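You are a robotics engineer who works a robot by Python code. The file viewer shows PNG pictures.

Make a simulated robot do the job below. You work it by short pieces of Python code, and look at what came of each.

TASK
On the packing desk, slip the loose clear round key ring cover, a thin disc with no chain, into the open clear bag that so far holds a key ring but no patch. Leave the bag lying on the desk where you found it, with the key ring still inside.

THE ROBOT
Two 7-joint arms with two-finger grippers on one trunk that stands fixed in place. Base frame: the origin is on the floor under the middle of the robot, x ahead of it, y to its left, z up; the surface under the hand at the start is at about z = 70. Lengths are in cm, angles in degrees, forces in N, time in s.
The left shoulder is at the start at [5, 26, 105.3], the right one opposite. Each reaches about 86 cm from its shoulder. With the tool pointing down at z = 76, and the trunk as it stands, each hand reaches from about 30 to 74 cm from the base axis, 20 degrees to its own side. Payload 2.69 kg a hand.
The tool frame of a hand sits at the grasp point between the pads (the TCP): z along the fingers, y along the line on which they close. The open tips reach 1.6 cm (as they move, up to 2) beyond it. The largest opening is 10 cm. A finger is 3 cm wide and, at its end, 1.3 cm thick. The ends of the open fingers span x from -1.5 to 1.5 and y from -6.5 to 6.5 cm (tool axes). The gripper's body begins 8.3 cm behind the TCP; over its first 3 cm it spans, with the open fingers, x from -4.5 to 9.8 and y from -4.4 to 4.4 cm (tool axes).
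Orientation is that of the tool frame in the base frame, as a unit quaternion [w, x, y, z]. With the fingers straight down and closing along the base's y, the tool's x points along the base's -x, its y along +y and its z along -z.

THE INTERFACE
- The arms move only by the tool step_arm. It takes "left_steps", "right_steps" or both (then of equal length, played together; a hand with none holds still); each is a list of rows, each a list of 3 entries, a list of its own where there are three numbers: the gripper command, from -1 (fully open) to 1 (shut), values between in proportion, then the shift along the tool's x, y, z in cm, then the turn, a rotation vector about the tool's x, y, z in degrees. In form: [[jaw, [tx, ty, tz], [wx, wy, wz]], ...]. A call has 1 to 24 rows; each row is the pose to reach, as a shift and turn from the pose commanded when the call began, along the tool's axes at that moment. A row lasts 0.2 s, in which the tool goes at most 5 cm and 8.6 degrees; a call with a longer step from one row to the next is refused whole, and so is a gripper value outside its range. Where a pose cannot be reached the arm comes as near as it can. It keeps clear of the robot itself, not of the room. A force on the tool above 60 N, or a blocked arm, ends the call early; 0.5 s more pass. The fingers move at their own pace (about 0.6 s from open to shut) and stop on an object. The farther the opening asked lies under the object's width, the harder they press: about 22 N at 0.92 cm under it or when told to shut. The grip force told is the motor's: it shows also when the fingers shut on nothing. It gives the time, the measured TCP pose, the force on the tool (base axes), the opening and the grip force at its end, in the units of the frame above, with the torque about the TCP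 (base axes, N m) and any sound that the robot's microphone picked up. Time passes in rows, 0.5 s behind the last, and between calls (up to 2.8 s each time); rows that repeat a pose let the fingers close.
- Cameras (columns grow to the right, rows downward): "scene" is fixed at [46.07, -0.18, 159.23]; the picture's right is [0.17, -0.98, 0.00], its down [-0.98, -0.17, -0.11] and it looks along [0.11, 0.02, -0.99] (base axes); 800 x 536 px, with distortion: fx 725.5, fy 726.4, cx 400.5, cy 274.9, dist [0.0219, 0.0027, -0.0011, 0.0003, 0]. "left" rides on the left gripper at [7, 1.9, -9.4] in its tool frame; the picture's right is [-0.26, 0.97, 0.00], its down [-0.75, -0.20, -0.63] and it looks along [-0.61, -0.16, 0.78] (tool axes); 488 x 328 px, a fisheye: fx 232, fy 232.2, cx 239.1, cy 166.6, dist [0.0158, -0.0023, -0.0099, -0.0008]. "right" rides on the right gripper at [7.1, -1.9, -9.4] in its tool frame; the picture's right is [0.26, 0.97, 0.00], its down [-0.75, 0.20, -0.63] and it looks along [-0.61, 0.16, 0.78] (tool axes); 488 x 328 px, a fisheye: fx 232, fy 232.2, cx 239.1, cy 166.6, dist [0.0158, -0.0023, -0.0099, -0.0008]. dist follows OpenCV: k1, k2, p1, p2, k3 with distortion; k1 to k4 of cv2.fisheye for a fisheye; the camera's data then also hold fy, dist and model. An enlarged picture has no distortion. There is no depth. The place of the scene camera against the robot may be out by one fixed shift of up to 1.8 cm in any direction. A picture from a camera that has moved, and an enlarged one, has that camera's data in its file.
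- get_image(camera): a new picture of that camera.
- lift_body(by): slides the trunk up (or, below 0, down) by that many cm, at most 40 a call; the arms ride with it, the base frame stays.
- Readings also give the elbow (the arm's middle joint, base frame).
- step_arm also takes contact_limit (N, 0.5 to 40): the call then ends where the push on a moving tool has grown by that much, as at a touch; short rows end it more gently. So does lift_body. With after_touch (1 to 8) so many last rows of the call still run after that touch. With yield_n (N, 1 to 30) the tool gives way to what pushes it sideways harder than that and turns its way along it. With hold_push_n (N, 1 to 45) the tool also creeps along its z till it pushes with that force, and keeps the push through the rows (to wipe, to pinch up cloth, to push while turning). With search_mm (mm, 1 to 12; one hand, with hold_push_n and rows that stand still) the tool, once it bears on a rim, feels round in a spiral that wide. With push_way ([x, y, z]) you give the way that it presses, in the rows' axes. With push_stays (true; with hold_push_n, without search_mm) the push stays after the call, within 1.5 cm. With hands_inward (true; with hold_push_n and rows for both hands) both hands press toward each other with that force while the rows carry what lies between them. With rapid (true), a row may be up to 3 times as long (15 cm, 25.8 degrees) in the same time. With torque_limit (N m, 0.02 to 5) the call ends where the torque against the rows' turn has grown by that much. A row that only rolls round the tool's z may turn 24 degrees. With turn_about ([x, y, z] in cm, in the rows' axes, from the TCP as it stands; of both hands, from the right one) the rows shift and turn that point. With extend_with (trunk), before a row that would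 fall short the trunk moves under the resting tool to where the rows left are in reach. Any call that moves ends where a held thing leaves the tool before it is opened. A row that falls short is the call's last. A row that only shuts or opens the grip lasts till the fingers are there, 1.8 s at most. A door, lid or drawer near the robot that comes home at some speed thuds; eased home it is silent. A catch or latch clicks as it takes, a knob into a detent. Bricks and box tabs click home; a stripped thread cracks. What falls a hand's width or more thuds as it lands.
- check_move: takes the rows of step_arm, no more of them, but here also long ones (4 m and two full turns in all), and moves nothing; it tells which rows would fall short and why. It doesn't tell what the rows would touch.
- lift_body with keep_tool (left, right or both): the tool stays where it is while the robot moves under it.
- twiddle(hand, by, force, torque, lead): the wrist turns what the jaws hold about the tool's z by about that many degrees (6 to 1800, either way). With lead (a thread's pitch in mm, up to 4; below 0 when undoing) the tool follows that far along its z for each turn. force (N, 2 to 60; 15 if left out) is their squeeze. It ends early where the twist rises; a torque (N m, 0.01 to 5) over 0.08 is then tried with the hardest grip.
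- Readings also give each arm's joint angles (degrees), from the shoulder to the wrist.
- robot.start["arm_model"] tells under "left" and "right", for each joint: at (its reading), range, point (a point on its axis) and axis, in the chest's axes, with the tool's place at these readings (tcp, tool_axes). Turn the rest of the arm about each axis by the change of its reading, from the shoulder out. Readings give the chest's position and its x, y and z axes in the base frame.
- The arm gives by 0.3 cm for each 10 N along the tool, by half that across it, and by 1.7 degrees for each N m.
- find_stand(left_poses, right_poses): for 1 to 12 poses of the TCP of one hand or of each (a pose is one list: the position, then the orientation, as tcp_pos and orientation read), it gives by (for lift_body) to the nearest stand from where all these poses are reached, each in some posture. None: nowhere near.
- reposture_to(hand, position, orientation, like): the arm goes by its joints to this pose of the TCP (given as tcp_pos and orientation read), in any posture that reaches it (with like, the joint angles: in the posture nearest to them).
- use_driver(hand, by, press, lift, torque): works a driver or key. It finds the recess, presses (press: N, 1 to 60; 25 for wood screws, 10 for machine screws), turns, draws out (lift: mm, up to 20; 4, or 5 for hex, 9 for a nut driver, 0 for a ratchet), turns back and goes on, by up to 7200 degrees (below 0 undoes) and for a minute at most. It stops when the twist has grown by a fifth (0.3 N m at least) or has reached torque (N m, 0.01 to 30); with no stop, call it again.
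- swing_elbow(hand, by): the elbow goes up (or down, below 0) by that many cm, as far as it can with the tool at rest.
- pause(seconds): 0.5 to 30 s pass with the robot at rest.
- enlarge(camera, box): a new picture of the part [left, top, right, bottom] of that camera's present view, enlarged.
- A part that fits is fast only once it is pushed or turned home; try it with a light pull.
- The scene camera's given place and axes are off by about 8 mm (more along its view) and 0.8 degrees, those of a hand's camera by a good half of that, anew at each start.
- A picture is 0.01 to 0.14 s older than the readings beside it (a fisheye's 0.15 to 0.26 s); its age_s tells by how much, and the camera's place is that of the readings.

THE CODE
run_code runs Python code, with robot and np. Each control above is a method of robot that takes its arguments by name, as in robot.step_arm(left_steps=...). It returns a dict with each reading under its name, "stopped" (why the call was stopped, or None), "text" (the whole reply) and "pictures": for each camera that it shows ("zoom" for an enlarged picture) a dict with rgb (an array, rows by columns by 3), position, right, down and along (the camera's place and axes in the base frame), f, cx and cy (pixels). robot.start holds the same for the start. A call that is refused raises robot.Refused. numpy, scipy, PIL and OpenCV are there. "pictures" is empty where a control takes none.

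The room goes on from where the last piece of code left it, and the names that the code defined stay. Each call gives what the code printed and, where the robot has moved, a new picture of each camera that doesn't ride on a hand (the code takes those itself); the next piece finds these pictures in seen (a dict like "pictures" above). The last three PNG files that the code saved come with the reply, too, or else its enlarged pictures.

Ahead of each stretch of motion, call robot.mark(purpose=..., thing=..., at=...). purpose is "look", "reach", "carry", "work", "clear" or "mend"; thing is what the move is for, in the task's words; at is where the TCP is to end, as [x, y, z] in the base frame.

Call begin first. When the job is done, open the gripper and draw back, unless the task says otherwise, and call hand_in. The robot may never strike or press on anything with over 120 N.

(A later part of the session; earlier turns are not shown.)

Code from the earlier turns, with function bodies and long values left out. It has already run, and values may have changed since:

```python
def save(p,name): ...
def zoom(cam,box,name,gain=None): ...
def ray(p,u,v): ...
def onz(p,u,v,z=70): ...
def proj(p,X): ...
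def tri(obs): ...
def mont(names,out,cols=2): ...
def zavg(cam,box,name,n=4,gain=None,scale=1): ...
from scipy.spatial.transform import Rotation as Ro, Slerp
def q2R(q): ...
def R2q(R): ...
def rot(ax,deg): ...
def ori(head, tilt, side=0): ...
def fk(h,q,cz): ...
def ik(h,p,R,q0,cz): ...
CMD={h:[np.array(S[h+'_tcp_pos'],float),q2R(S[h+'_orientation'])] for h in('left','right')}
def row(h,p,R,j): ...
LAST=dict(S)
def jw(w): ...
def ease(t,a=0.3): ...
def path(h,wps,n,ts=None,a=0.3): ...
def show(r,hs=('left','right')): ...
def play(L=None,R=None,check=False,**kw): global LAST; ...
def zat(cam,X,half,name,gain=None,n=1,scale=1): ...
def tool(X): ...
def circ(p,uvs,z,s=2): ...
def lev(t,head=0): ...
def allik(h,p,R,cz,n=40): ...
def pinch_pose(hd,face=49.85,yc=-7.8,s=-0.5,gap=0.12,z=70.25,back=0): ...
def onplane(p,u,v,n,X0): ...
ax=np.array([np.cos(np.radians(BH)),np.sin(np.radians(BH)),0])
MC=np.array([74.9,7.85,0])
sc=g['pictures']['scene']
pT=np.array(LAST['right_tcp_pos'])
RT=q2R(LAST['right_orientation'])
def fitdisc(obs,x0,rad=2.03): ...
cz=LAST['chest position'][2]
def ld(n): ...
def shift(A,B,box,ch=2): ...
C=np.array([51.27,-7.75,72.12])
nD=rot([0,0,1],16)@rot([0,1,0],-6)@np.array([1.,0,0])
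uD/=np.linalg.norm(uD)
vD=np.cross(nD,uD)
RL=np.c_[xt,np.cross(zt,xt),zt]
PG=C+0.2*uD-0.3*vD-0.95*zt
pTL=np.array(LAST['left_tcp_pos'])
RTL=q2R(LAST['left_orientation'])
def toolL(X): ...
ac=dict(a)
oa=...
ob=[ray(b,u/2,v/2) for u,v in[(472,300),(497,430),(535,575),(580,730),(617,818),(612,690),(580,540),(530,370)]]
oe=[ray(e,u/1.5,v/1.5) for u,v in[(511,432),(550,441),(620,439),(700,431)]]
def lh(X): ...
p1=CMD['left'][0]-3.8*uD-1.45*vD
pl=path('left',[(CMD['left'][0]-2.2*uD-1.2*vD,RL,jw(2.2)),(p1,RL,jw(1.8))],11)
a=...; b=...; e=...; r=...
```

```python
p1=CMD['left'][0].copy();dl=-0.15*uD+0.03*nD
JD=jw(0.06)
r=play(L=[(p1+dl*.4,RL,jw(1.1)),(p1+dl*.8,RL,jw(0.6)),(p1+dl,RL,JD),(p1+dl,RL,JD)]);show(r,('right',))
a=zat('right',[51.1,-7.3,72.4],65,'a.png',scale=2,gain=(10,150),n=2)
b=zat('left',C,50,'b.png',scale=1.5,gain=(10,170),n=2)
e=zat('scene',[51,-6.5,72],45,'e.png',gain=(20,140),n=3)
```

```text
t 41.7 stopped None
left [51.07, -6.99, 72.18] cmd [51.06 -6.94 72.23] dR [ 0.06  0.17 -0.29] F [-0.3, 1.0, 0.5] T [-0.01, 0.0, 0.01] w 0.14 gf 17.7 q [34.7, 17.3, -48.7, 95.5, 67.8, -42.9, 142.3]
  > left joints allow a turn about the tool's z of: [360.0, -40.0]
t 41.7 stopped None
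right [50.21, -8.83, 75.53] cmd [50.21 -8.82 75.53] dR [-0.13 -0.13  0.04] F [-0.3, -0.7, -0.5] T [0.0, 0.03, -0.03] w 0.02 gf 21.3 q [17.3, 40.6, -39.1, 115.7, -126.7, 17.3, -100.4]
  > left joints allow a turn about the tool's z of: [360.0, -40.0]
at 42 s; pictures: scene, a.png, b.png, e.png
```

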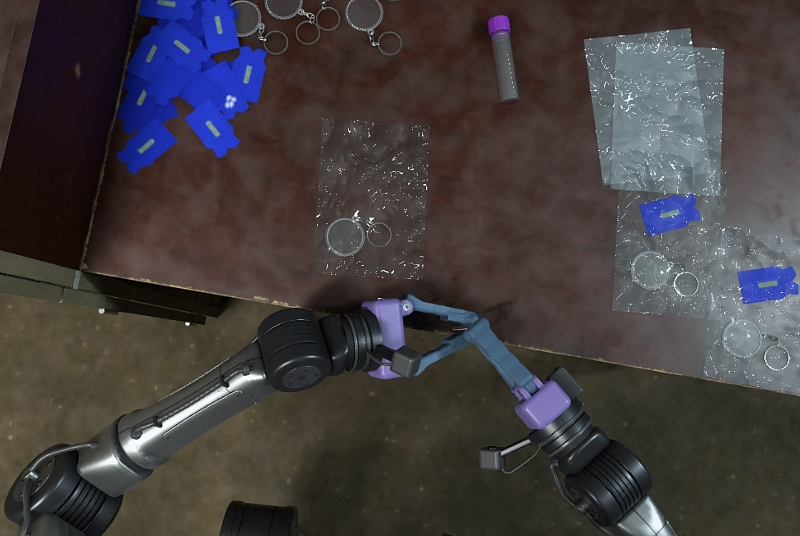

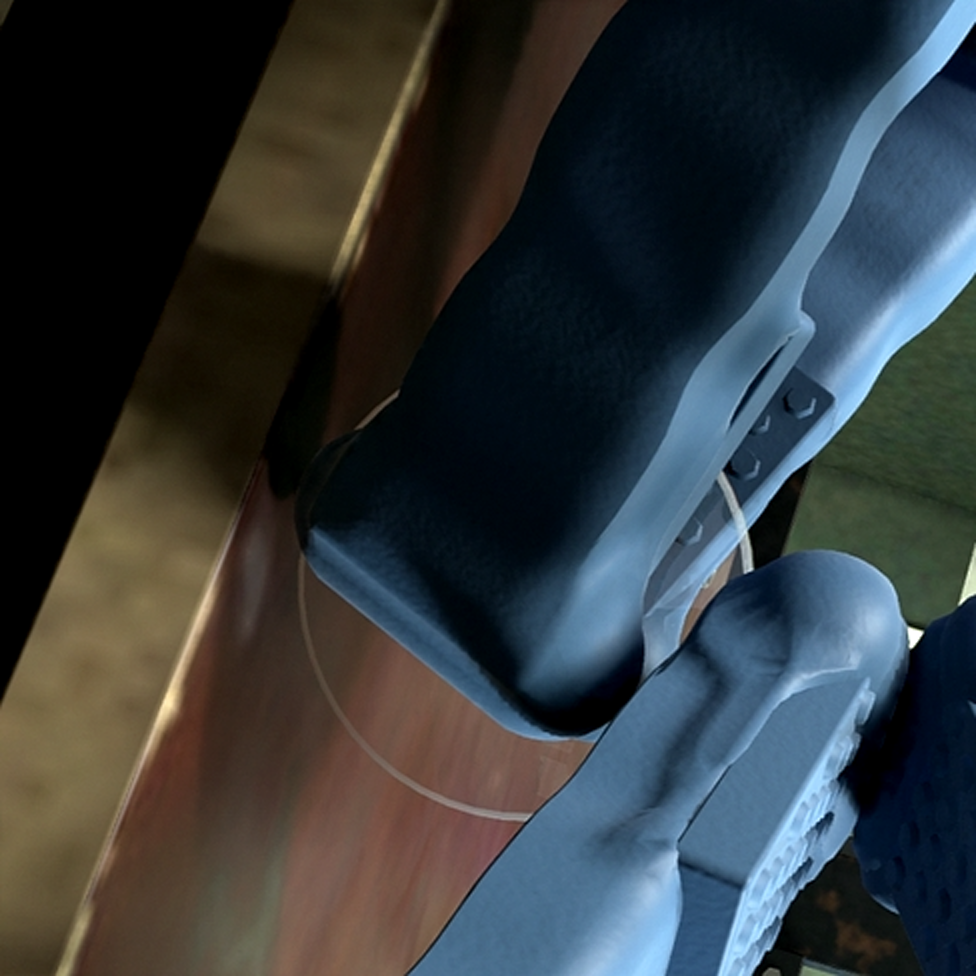

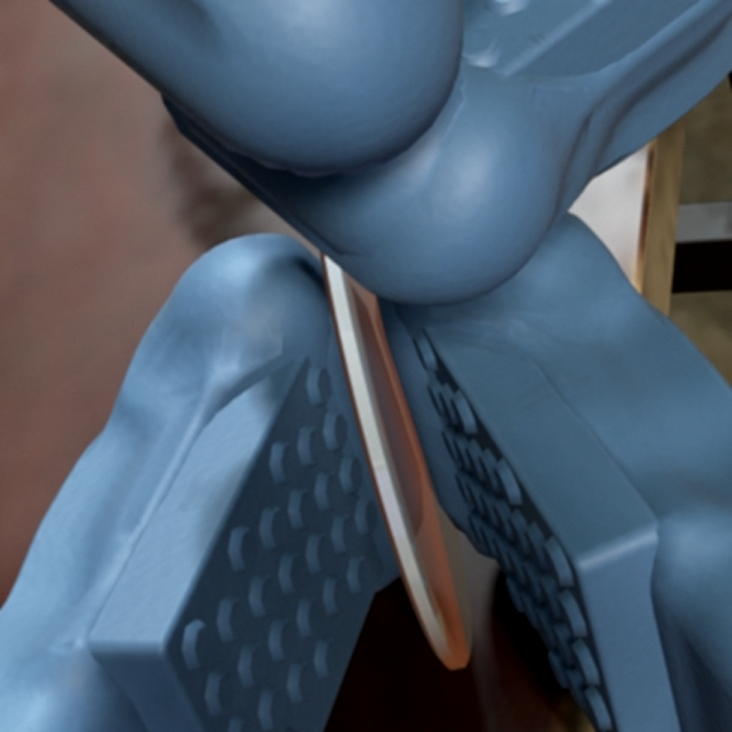

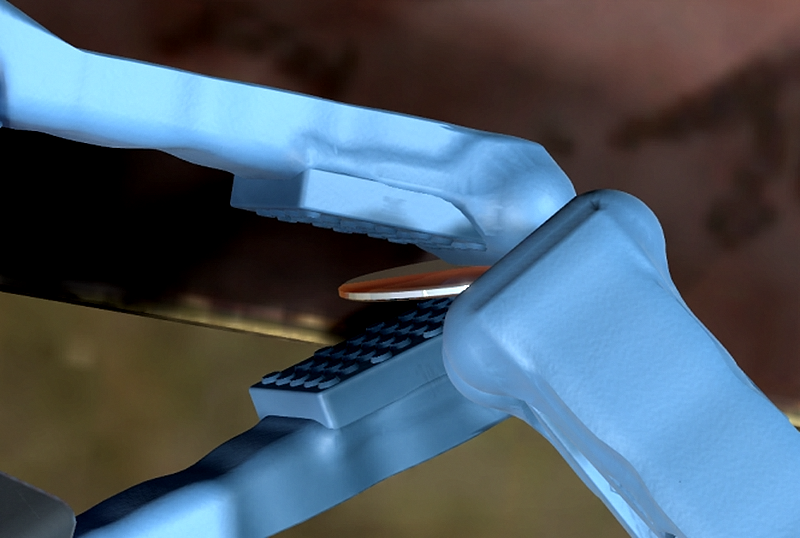

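```python
def inhand(name):
    return zavg('left',[190,95,290,195],name,2,(10,170),1)
h0=inhand('h0.png')
pR0,RR0=CMD['right'][0].copy(),CMD['right'][1].copy()
FL=rot([0,0,1],180)
RB=ori(10,39)@FL
sl=Slerp([0,1],Ro.from_matrix([RR0,RB]));print(np.degrees(Ro.from_matrix(RR0.T@RB).magnitude()))
pr=path('right',[(pR0+[-0.3,-0.8,2],RR0,1),([54,-14.5,82],sl(0.3).as_matrix(),jw(2))],11,ts=[0,0.2,1])
pL0=CMD['left'][0].copy()
pl=[(pL0,RL,JD)]*3+path('left',[(pL0+[0.8,0.5,1.0],RL,JD),([56,-4,75],RL,JD)],8)
if play(L=pl,R=pr,check=True).startswith('every'):
    robot.mark(purpose='carry',thing='clear round key ring cover',at=[56,-4,75])
    r=play(L=pl,R=pr)
    h1=inhand('h1.png');mont(['h0.png','h1.png'],'m1.png')
    a=zat('right',np.array(LAST['left_tcp_pos'])+RL[:,2],45,'a.png',scale=1.5,gain=(10,170),n=2)
```

```text
119.76492479669079
every row is in reach
t 44.4 stopped None
left [56.01, -4.17, 74.99] cmd [56. -4. 75.] dR [ 0.06  0.17 -0.29] F [-0.2, 0.2, 0.0] T [-0.01, -0.02, -0.01] w 0.14 gf 17.5 q [41.1, 18.1, -45.7, 88.7, 77.4, -46.5, 135.9]
right [54.1, -14.57, 81.95] cmd [ 54.  -14.5  82. ] dR [ 0.23 -0.22  0.02] F [0.4, 0.3, -0.1] T [-0.02, -0.03, -0.02] w 2.11 gf 0.0 q [12.6, 21.0, -14.6, 123.8, -148.3, 50.5, -63.9]
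  > left joints allow a turn about the tool's z of: [310.0, -40.0]
  > right joints allow a turn about the tool's z of: [70.0, -150.0]
at 44 s; pictures: scene, h1.png, m1.png, a.png
```

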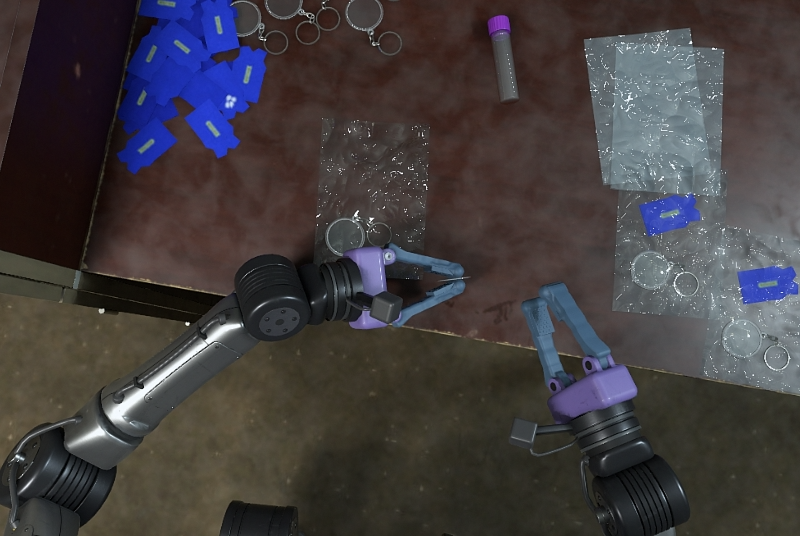

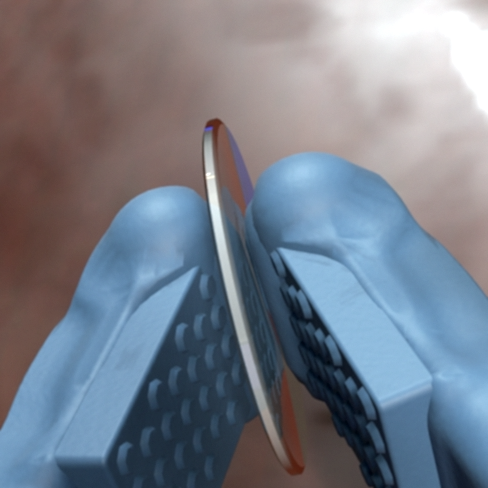

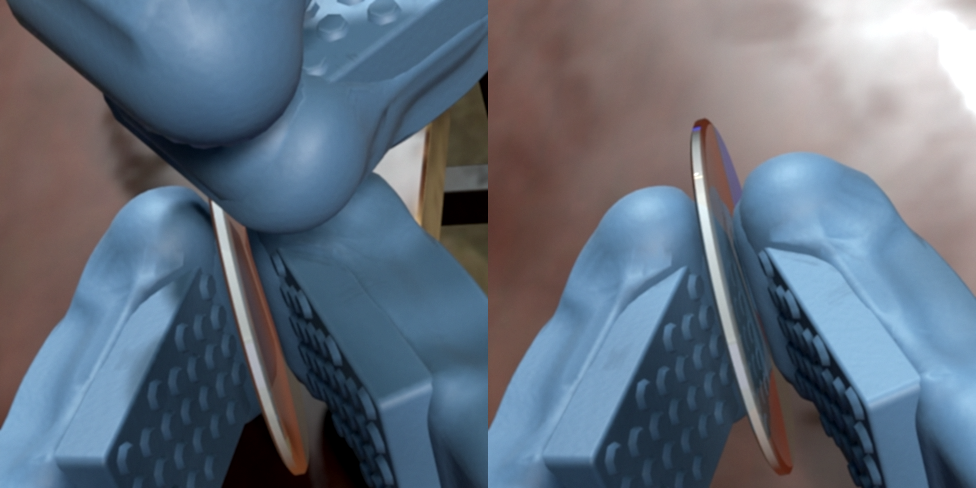

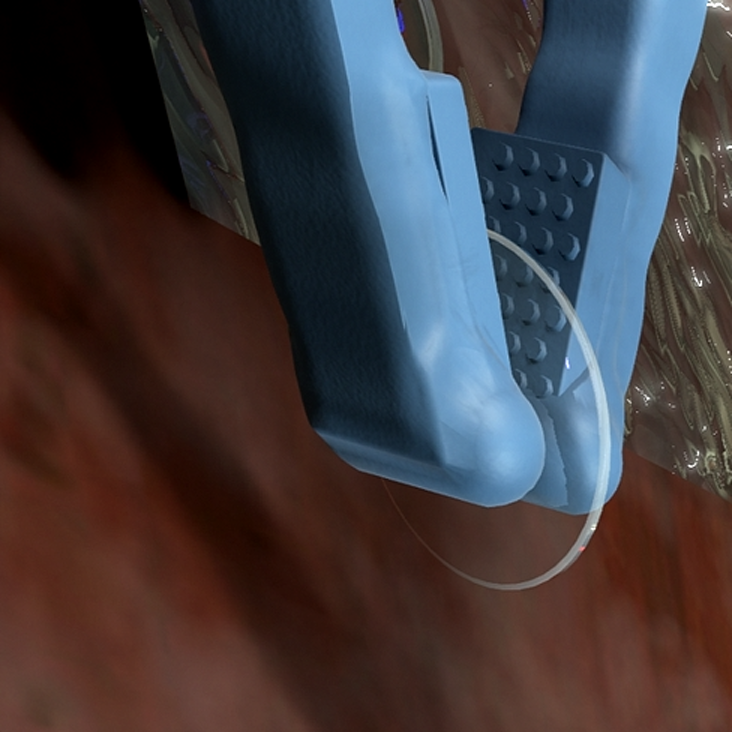

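```python
def spheres(h,p,R):
    s=1 if h=='left' else -1
    L=[([0,0,0],2.6),([0,0,-4],4),([0,0,-9],5),([0,0,-14],4.5),([0,0,-20.5],6.5),([8.3,1.9*s,-10.8],2.8),([-3.8,0,-11],2.2)]
    return [(p+R@np.array(c),r) for c,r in L]
def clear(L,R_):
    return [round(min(np.linalg.norm(c1-c2)-r1-r2 for c1,r1 in spheres('left',l[0],l[1]) for c2,r2 in spheres('right',q[0],q[1])),1) for l,q in zip(L,R_)]
RB=ori(9,40)@FL
PB=MC-2.4*ax+[0,0,72.45]
RW=ori(-38,60)@FL
pl=path('left',[([56.2,3,78],ori(-62,65)@FL,JD),([57,18.5,81],RW,JD)],15,a=0.2);pl+=[pl[-1]]*3
pr=path('right',[([66,0,79.5],ori(12,45)@FL,jw(3.8)),(PB+[-0.3,0,1.5],RB,jw(3.8))],18,a=0.3)
print(np.array(clear(pl,pr)))
play(L=pl,R=pr,check=True)
print(robot.check_move(right_steps=[row('right',*w) for w in pr[1::2]+[(PB-[0,0,0.5],RB,1),([71.5,7.5,78],ori(9,58)@FL,1),([67,10,82],ori(30,75)@FL,1),([63,11,83],ori(50,85)@FL,1),([60,10,89],ori(50,100)@FL,1),([66,7,82],ori(9,80)@FL,1),(PB,RB,1)]])['text'])
print([onz(sc,*uv,70.1) for uv in [(82,270),(135,25)]])
```

```text
[ 7.6  7.8  8.3  8.8  9.2  9.5  9.4  9.4  9.6  9.8  9.9 10.   9.7  9.1
  8.4  7.6  6.9  6.7]
right hand would fall short: row 5, 6, 7, 8, 9, 10 (row 5: joint 5 at its end (1 is at the shoulder); short by 0.5 cm and 2.0 degrees; another posture of the arm reaches the last pose; with extend_with the robot looks for a place from which the rows are in reach)
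right hand would fall short: row 3, 4, 5, 6, 7, 8, 9, 10, 11, 12, 13, 14, 15, 16 (row 3: joint 5 at its end (1 is at the shoulder); short by 2.4 cm and 11.0 degrees; another posture of the arm reaches the last pose; with extend_with the robot looks for a place from which the rows are in reach)
[array([50.  , 40.37, 70.1 ]), array([81.97, 40.61, 70.1 ])]
at 44 s; pictures: scene
```

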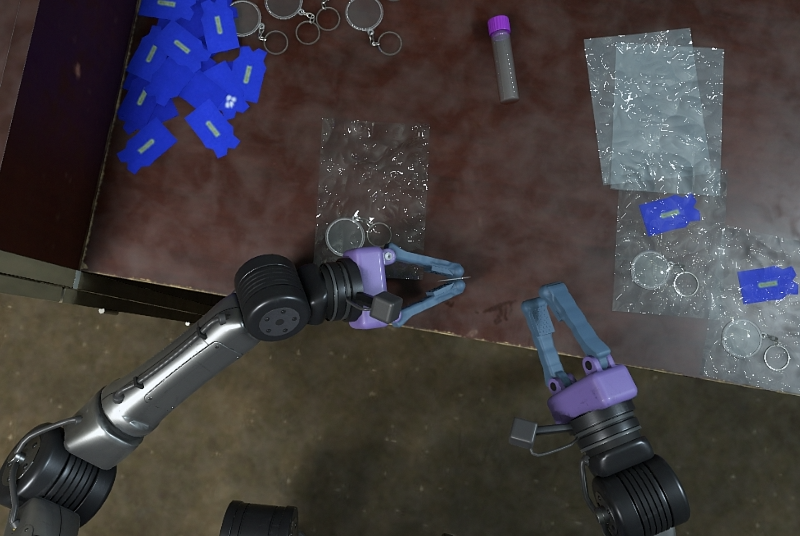

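```python
for p,R in [(PB,RB),([71.5,7.5,78],ori(12,55)@FL),([67,10,82],ori(40,70)@FL),([63,11,83],ori(60,80)@FL)]:
    print(p)
    for j3 in (-50,-75,-100):
        q,er=ik('right',np.array(p),R,np.array([80,0,j3,40,-120,60,0.]),cz);print('  ',q.round(0),round(er,2),fk('right',q,cz)[2][3].round(0))
tail=[(PB-[0,0,0.5],RB,1),([71.3,8,78],ori(14,54)@FL,1),([67,10,82],ori(40,68)@FL,1),([63,11,83],ori(58,80)@FL,1),([61,10,88],ori(58,85)@FL,1),([67,10,82],ori(40,68)@FL,1),([71.3,8,77],ori(14,50)@FL,1),(PB,RB,1)]
for mid in [([66,-2,80],ori(35,40)@FL),([64,-6,81],ori(40,35)@FL@rot([0,0,1],-25)),([64,-6,81],ori(40,35)@FL@rot([0,0,1],25)),([66,-3,80],ori(45,40)@FL@rot([0,0,1],40))]:
    pr=path('right',[(mid[0],mid[1],jw(3.8)),(PB+[-0.3,0,1.5],RB,jw(3.8))],18,a=0.25)
    print(max(np.degrees(Ro.from_matrix(pr[i][1].T@pr[i+1][1]).magnitude()) for i in range(17)))
    play(L=pl,R=pr,check=True)
    print('   ',robot.check_move(right_steps=[row('right',*w) for w in pr[3:]+tail])['text'])
```

```text
[72.52  7.56 72.45]
   [  73.  -16.  -66.   31. -148.   57.   42.] 0.0 [ 35. -15.  90.]
   [  76.  -15.  -79.   31. -137.   55.   46.] 0.0 [ 36. -16.  91.]
   [  80.  -15.  -92.   31. -125.   52.   49.] 0.0 [ 36. -16.  93.]
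[71.5, 7.5, 78]
   [  67.   -5.  -66.   57. -164.   59.   52.] 0.0 [ 36. -21.  86.]
   [  71.   -4.  -72.   57. -160.   58.   56.] 0.0 [ 36. -22.  88.]
   [  77.   -3.  -84.   57. -152.   55.   63.] 0.0 [ 37. -22.  91.]
[67, 10, 82]
   [  53.    1.  -49.   76. -155.   42.   15.] 0.0 [ 32. -25.  79.]
   [  58.    5.  -58.   76. -154.   39.   24.] 0.0 [ 33. -27.  81.]
   [  63.    8.  -66.   76. -153.   36.   33.] 0.0 [ 35. -29.  84.]
[63, 11, 83]
   [  52.    8.  -52.   78. -113.   28.  -22.] 0.0 [ 32. -29.  79.]
   [  60.   13.  -65.   78. -110.   20.  -13.] 0.0 [ 34. -32.  83.]
   [  69.   16.  -79.   78. -110.   10.   -0.] 0.0 [ 35. -33.  87.]
7.721265542185275
every row is in reach
    right hand would fall short: row 16, 18, 19, 20, 21, 22 (row 16: the arm would meet the other arm; short by 2.0 cm and 0.0 degrees; another posture of the arm reaches the last pose; with extend_with the robot looks for a place from which the rows are in reach)
7.842273443751458
every row is in reach
    right hand would fall short: row 16, 18, 19, 20, 21, 22 (row 16: the arm would meet the other arm; short by 2.0 cm and 0.0 degrees; another posture of the arm reaches the last pose; with extend_with the robot looks for a place from which the rows are in reach)
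10.145176046127371
every row is in reach
    right hand would fall short: row 16, 18, 19, 20, 21, 22 (row 16: the arm would meet the other arm; short by 2.0 cm and 0.0 degrees; another posture of the arm reaches the last pose; with extend_with the robot looks for a place from which the rows are in reach)
10.148432495688803
every row is in reach
    right hand would fall short: row 16, 18, 19, 20, 21, 22 (row 16: the arm would meet the other arm; short by 2.0 cm and 0.0 degrees; another posture of the arm reaches the last pose; with extend_with the robot looks for a place from which the rows are in reach)
at 44 s; pictures: scene
```

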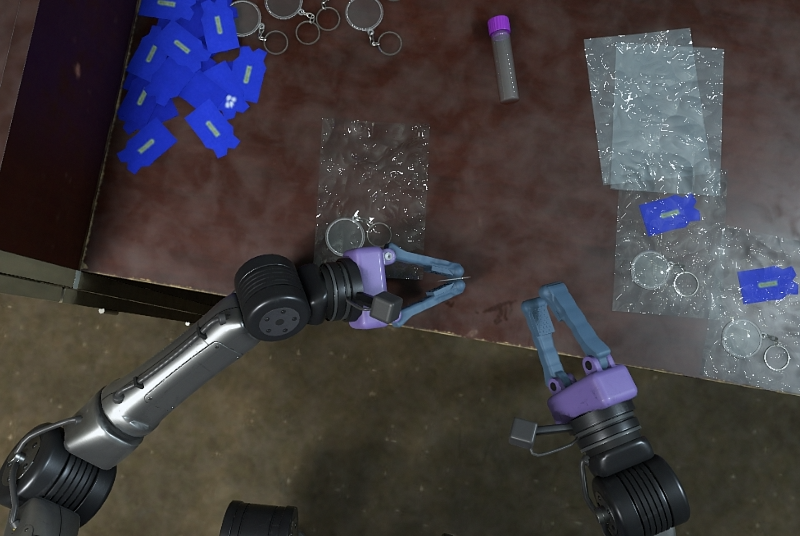

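```python
pr=path('right',[([66,-2,80],ori(35,40)@FL,jw(3.8)),(PB+[-0.3,0,1.5],RB,jw(3.8))],18,a=0.25)
print(min(clear(pl,pr)))
if min(clear(pl,pr))>3 and play(L=pl,R=pr,check=True).startswith('every'):
    robot.mark(purpose='reach',thing='open clear bag (top film at its mouth)',at=[float(x) for x in PB])
    r=play(L=pl,R=pr)
    h1=inhand('h1.png')
    a=zat('right',[73,7.6,70.5],120,'a.png',scale=2,gain=(0,150),n=2)
    b=zat('left',[73.5,7.6,71.5],55,'b.png',scale=2,gain=(0,170),n=2)
```

```text
6.7
every row is in reach
t 48.5 stopped None
left [57.17, 18.43, 80.9] cmd [57.  18.5 81. ] dR [ 0.16 -0.13 -0.17] F [0.5, -0.1, 0.2] T [0.02, -0.03, 0.03] w 0.14 gf 17.8 q [24.7, 22.2, -9.6, 113.6, 46.7, -72.6, 168.0]
right [72.26, 7.23, 73.96] cmd [72.22  7.56 73.95] dR [-0.13 -0.15  0.11] F [0.2, -0.6, -0.1] T [-0.01, 0.03, 0.04] w 3.75 gf 0.1 q [70.0, -15.6, -56.4, 35.0, -157.1, 61.6, 39.4]
  > left joints allow a turn about the tool's z of: [360.0, -20.0]
  > right joints allow a turn about the tool's z of: [130.0, -220.0]
at 48 s; pictures: scene, h1.png, a.png, b.png
```

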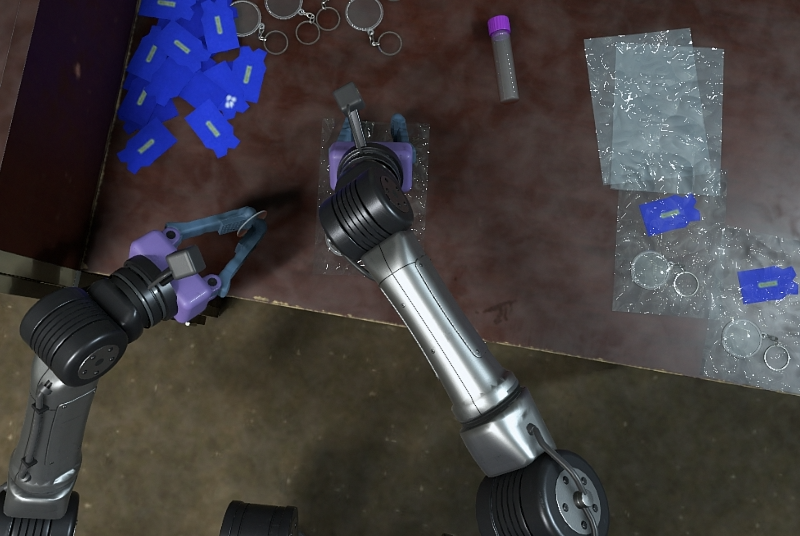

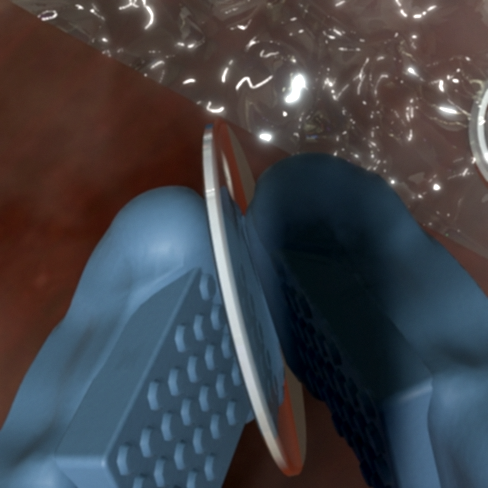

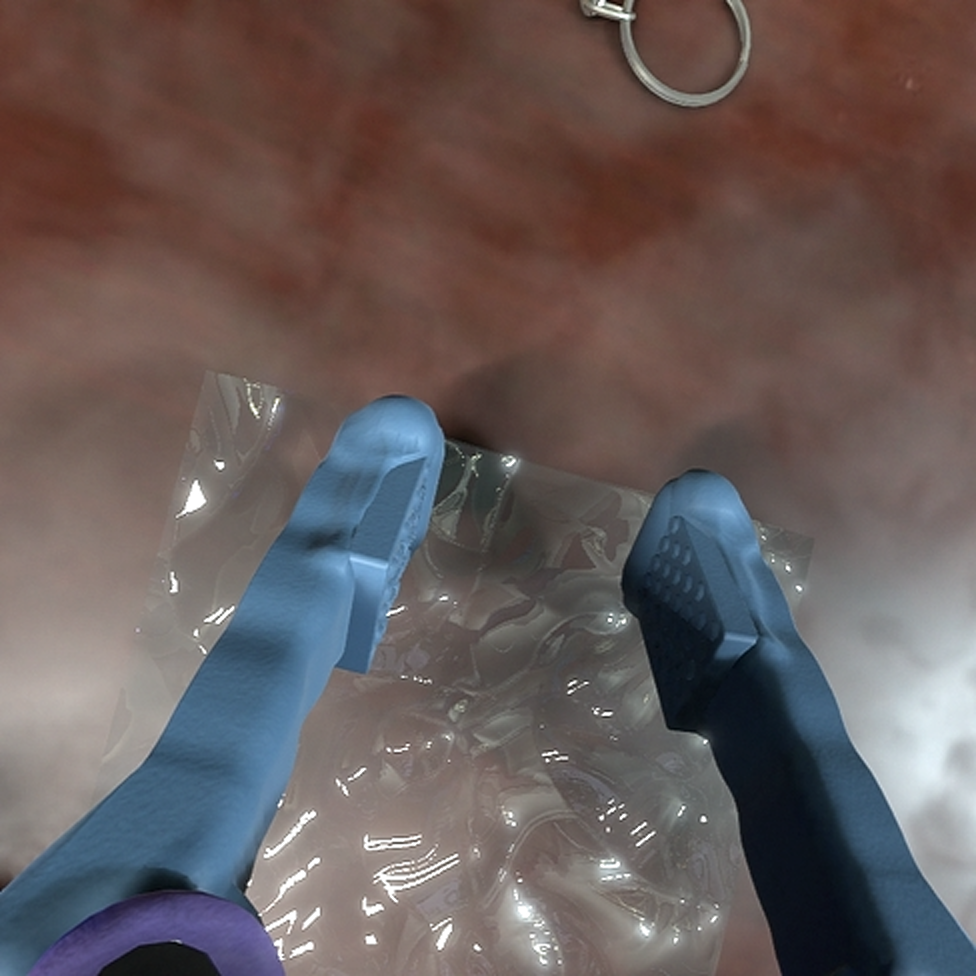

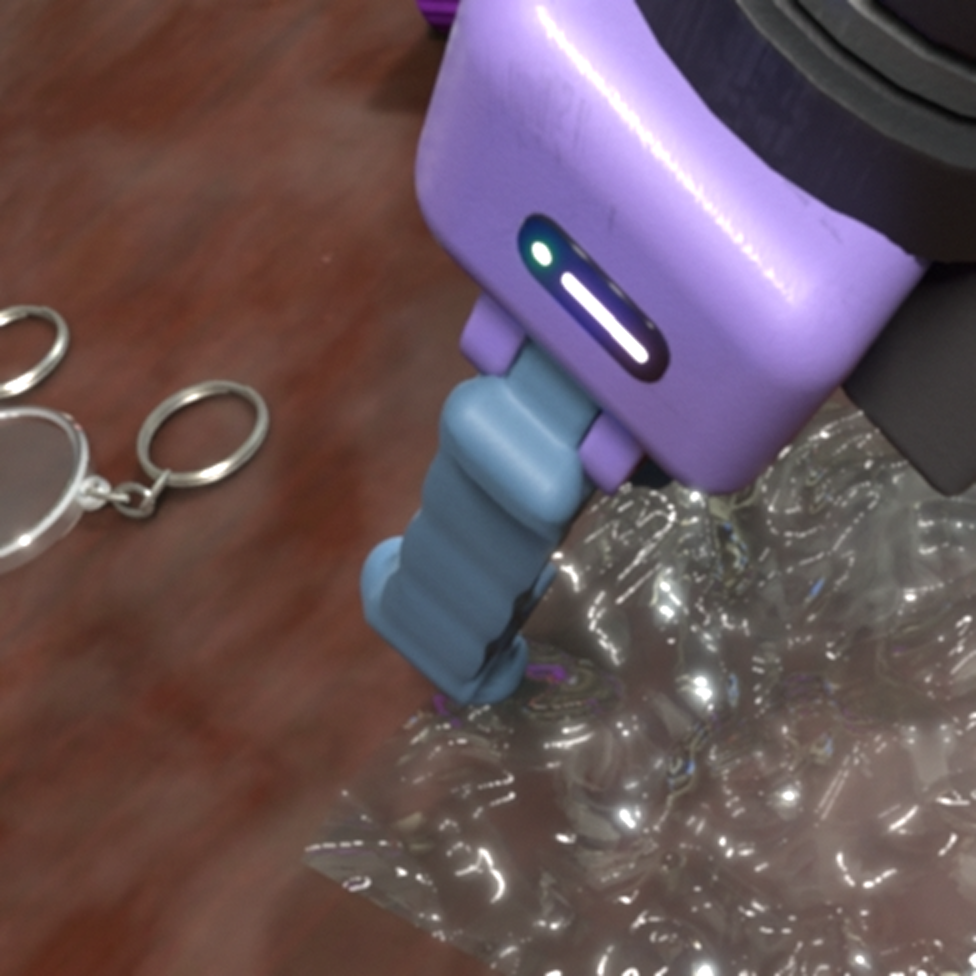

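```python
print('lip corners',onz(a,206/2,371/2,70.45),onz(a,815/2,538/2,70.45))
p0=CMD['right'][0].copy()
rows=[(p0+[0.15,0.1,-0.35],RB,jw(3.8)),(p0+[0.3,0.2,-0.75],RB,jw(3.8)),(p0+[0.35,0.22,-1.05],RB,jw(3.8))]+[(p0+[0.35,0.22,-1.05-0.1*i],RB,jw(3.8)) for i in range(1,11)]
r=play(R=rows,contact_limit=2.0)
a=zat('right',[73,7.6,70.5],120,'a.png',scale=2,gain=(0,150),n=2)
b=zat('left',[73.5,7.6,71.5],45,'b.png',scale=2,gain=(0,170),n=2)
```

```text
lip corners [73.54 13.98 70.45] [75.09  0.93 70.45]
t 51.1 stopped stopped in row 11 (right hand): the force on the tool changed by as much as was asked; the commanded pose now lies on the row's line, as far along as the tool got
right [72.74, 7.6, 72.35] cmd [72.74  7.6  72.35] dR [0. 0. 0.] F [0.4, -0.4, 0.5] T [0.02, -0.02, 0.0] w 3.75 gf 0.0 q [74.4, -16.2, -72.2, 28.8, -142.7, 55.3, 43.1]
  > right joints allow a turn about the tool's z of: [130.0, -220.0]
  > stopped in row 11 (right hand): the force on the tool changed by as much as was asked; the commanded pose now lies on the row's line, as far along as the tool got
at 51 s; pictures: scene, a.png, b.png
```

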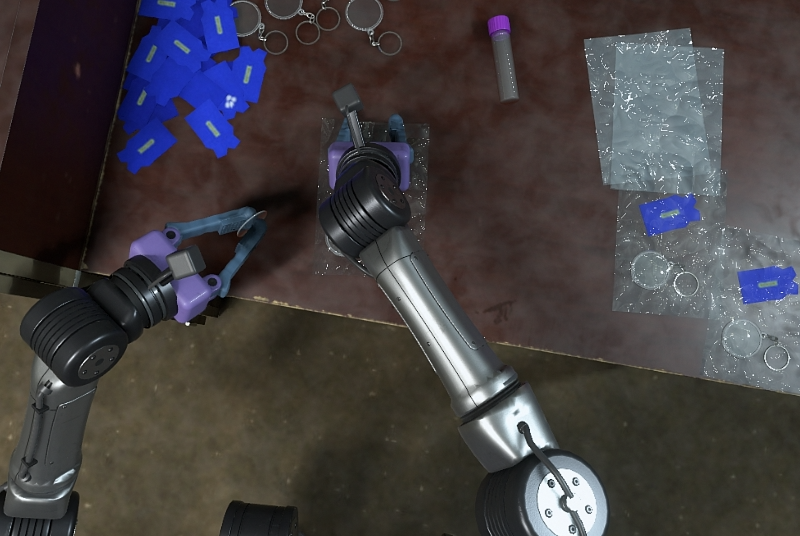

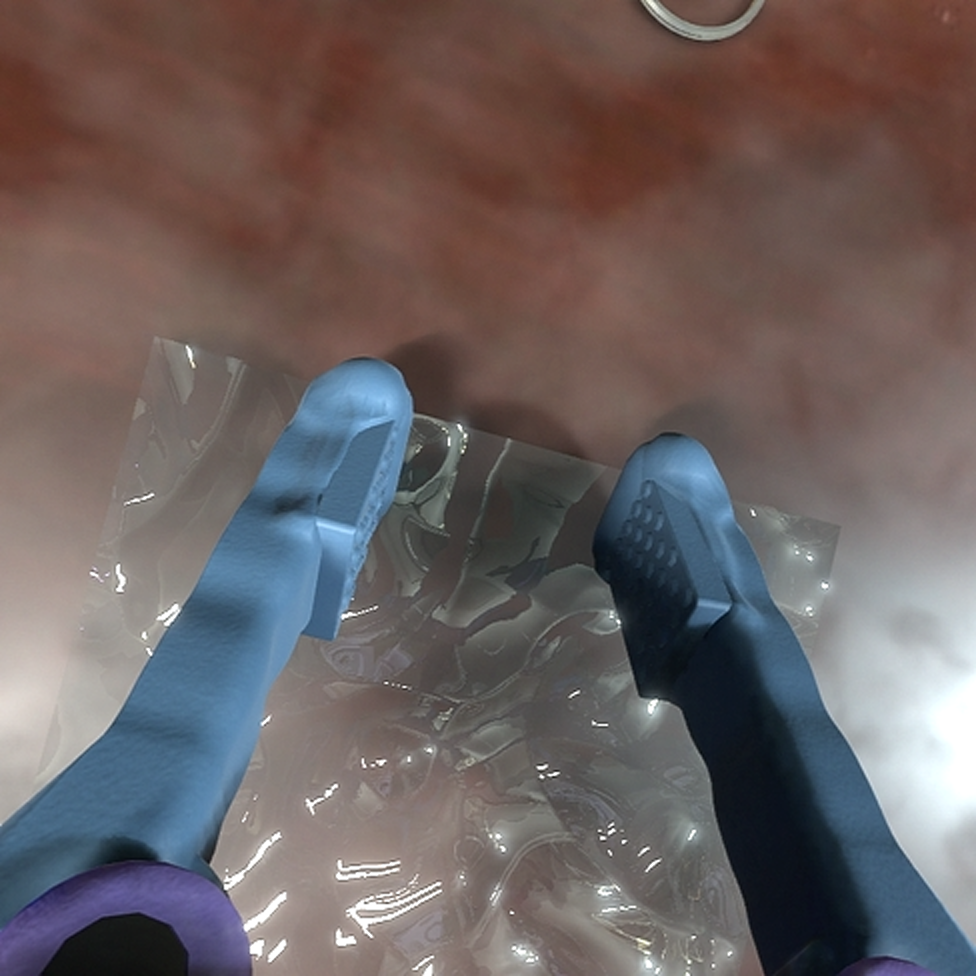

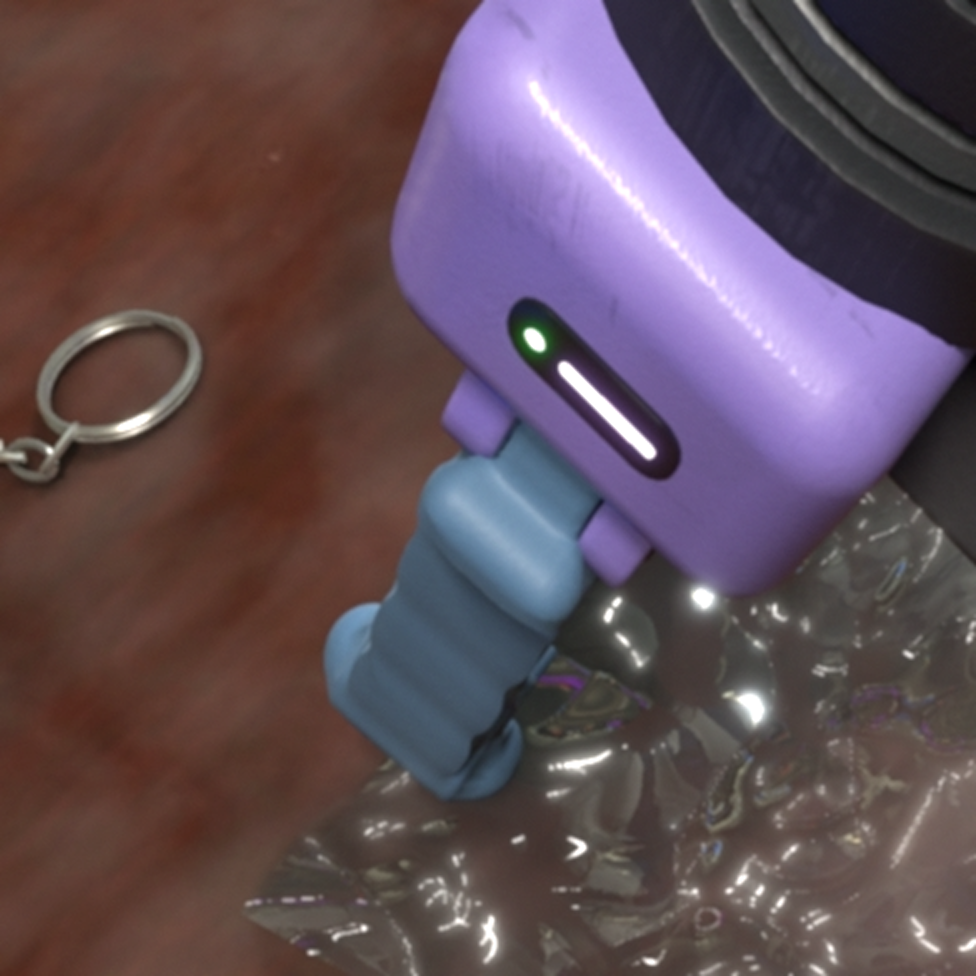

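```python
def reach(w): return 2.0-0.0175*(w-5.1)**2
p0,R0=CMD['right'][0].copy(),CMD['right'][1].copy();PT=p0.copy()
robot.mark(purpose='work',thing='open clear bag (top film at its mouth)',at=[float(x) for x in p0])
ws=[3.8,3.2,2.6,2.0,1.4,0.7,0,0]
rows=[(p0+R0[:,2]*(reach(3.8)-reach(min(3.8,w+0.3 if i<7 else 0.3)))+[0,0,-0.04],R0,jw(w)) for i,w in enumerate(ws)]
r=play(R=rows)
a=zat('right',[73,7.6,70.5],120,'a.png',scale=2,gain=(0,150),n=3)
b=zat('left',[73.5,7.6,71.5],45,'b.png',scale=2,gain=(0,170),n=2)
e=zat('scene',[70,7.6,71],80,'e.png',gain=(10,140),n=3,scale=1.5)
```

```text
t 76.8 stopped None
right [72.89, 7.64, 72.05] cmd [72.98  7.64 72.02] dR [ 0.12 -0.1   0.04] F [-0.6, 0.4, 1.8] T [0.0, 0.02, -0.02] w 0.0 gf 16.0 q [74.5, -17.2, -72.2, 26.6, -142.4, 54.0, 42.3]
  > right joints allow a turn about the tool's z of: [130.0, -220.0]
at 77 s; pictures: scene, a.png, b.png, e.png
```

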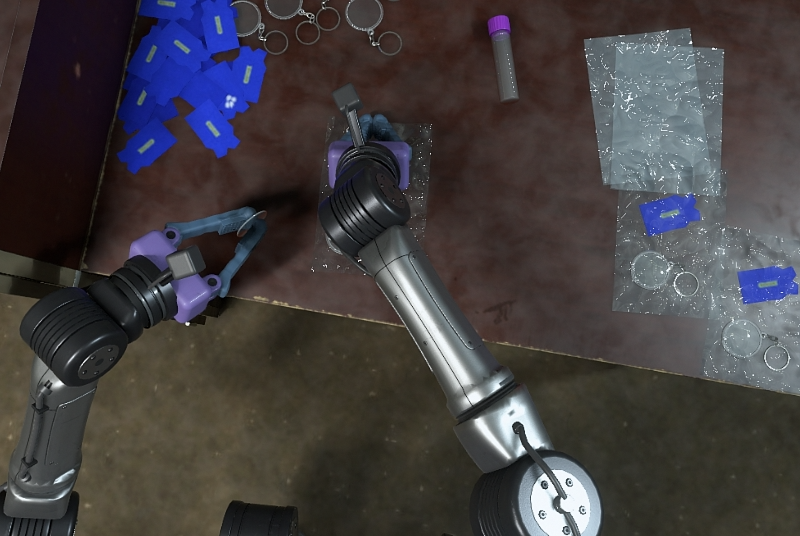

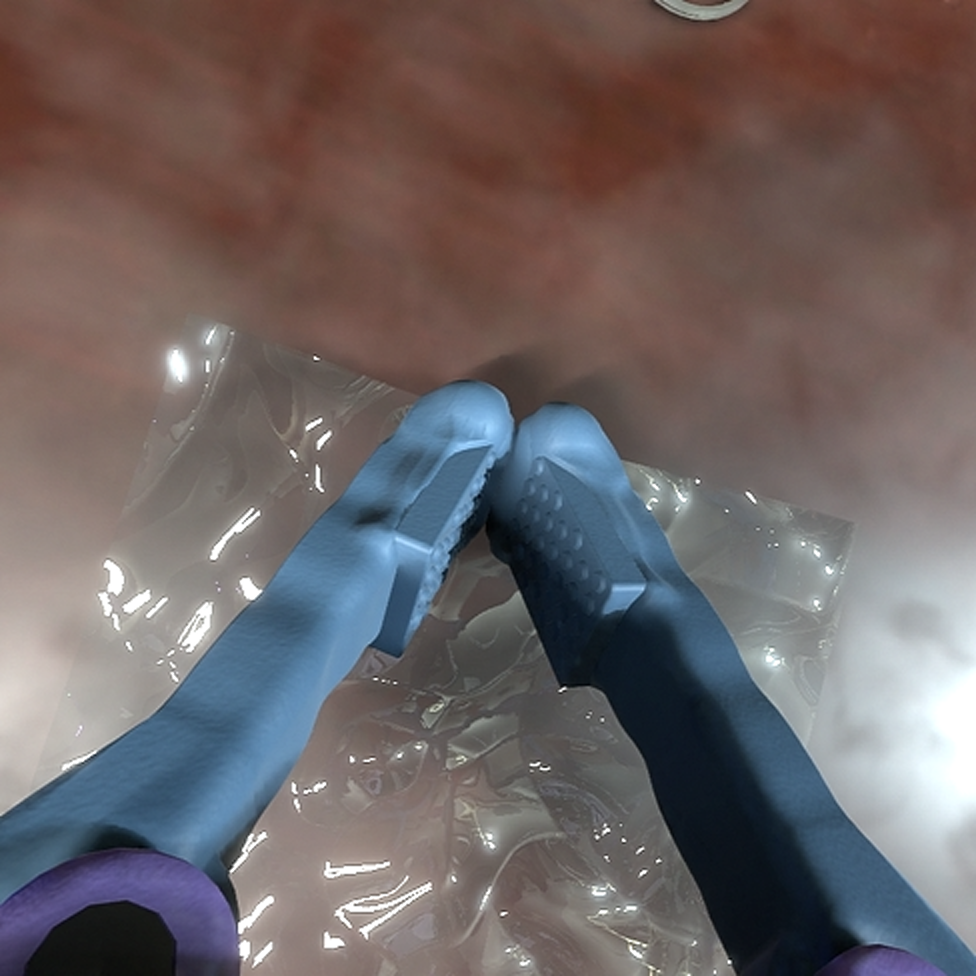

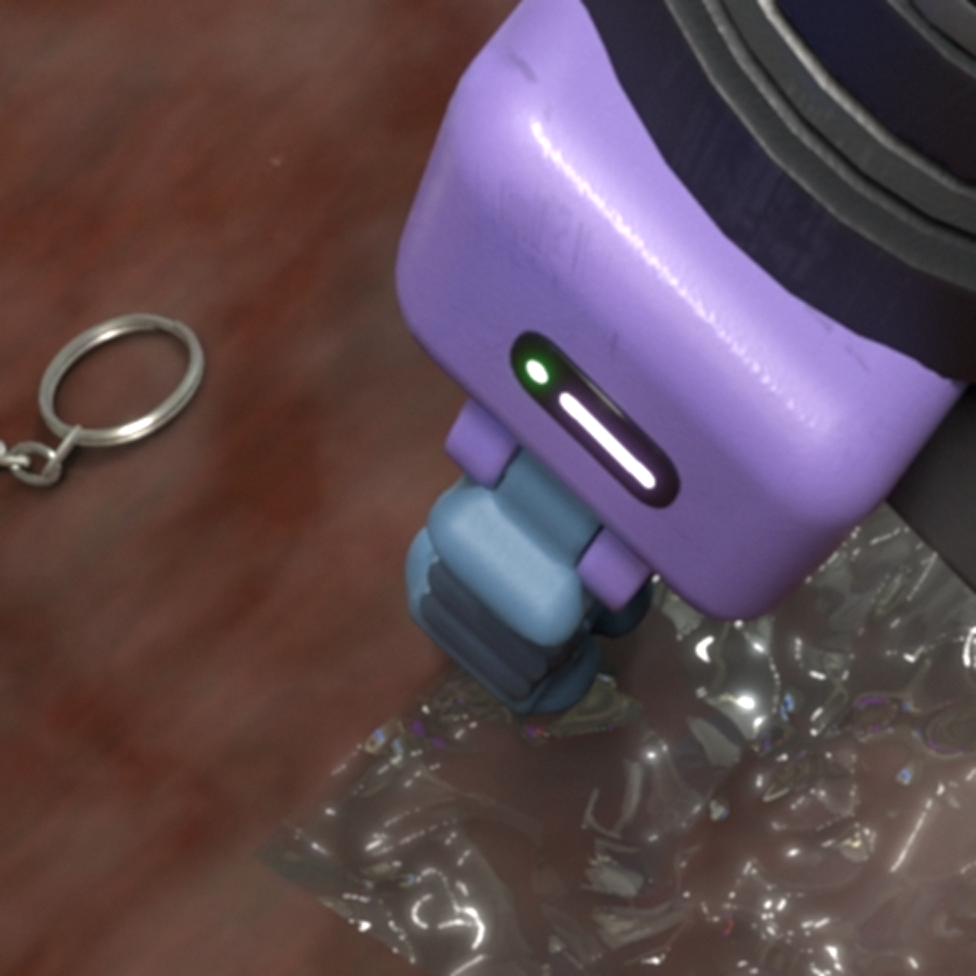

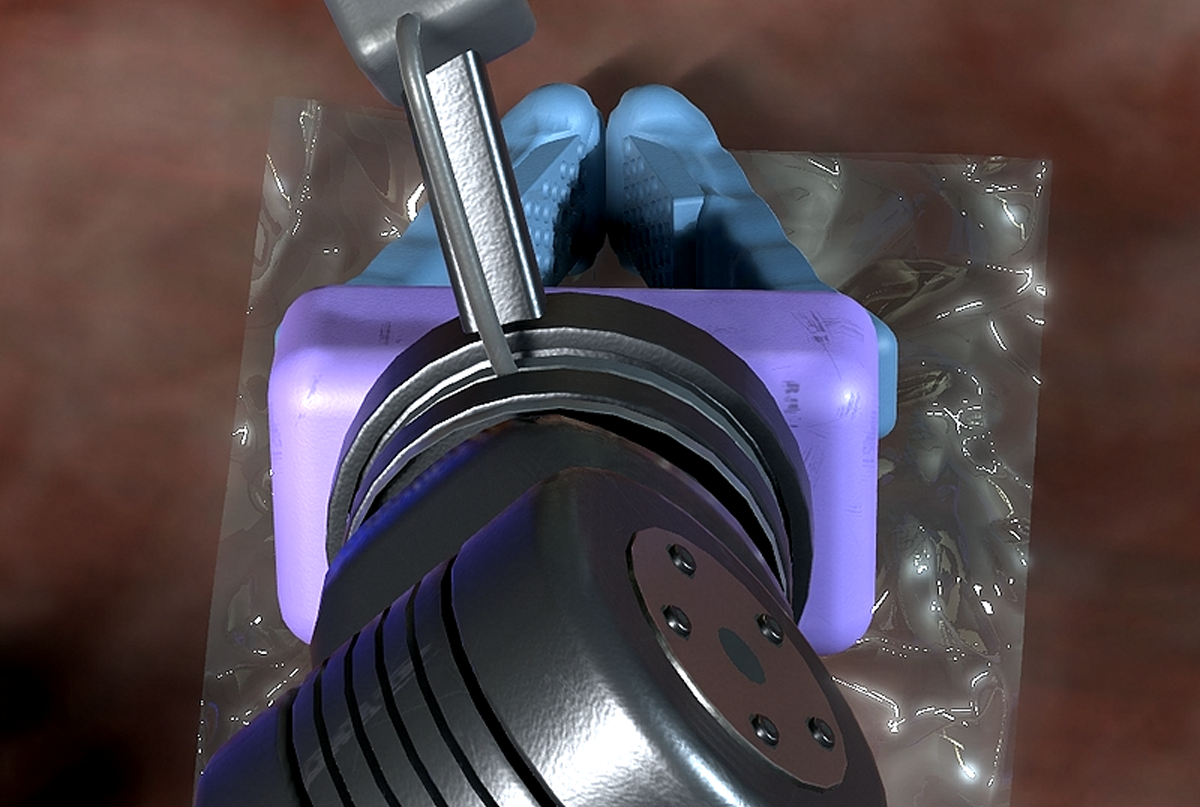

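```python
a=zavg('right',[195,105,305,215],'a.png',1,(0,130),2)
pL=robot.get_image(camera='left')['pictures']['left'];print(proj(pL,[65,7,70.5]))
b=zavg('left',[135,0,335,175],'b.png',1,(0,170),2)
e=zavg('scene',[270,100,480,300],'e.png',1,(10,140),1.5)
```

```text
[278.45  84.36]
at 77 s; pictures: a.png, b.png, e.png
```

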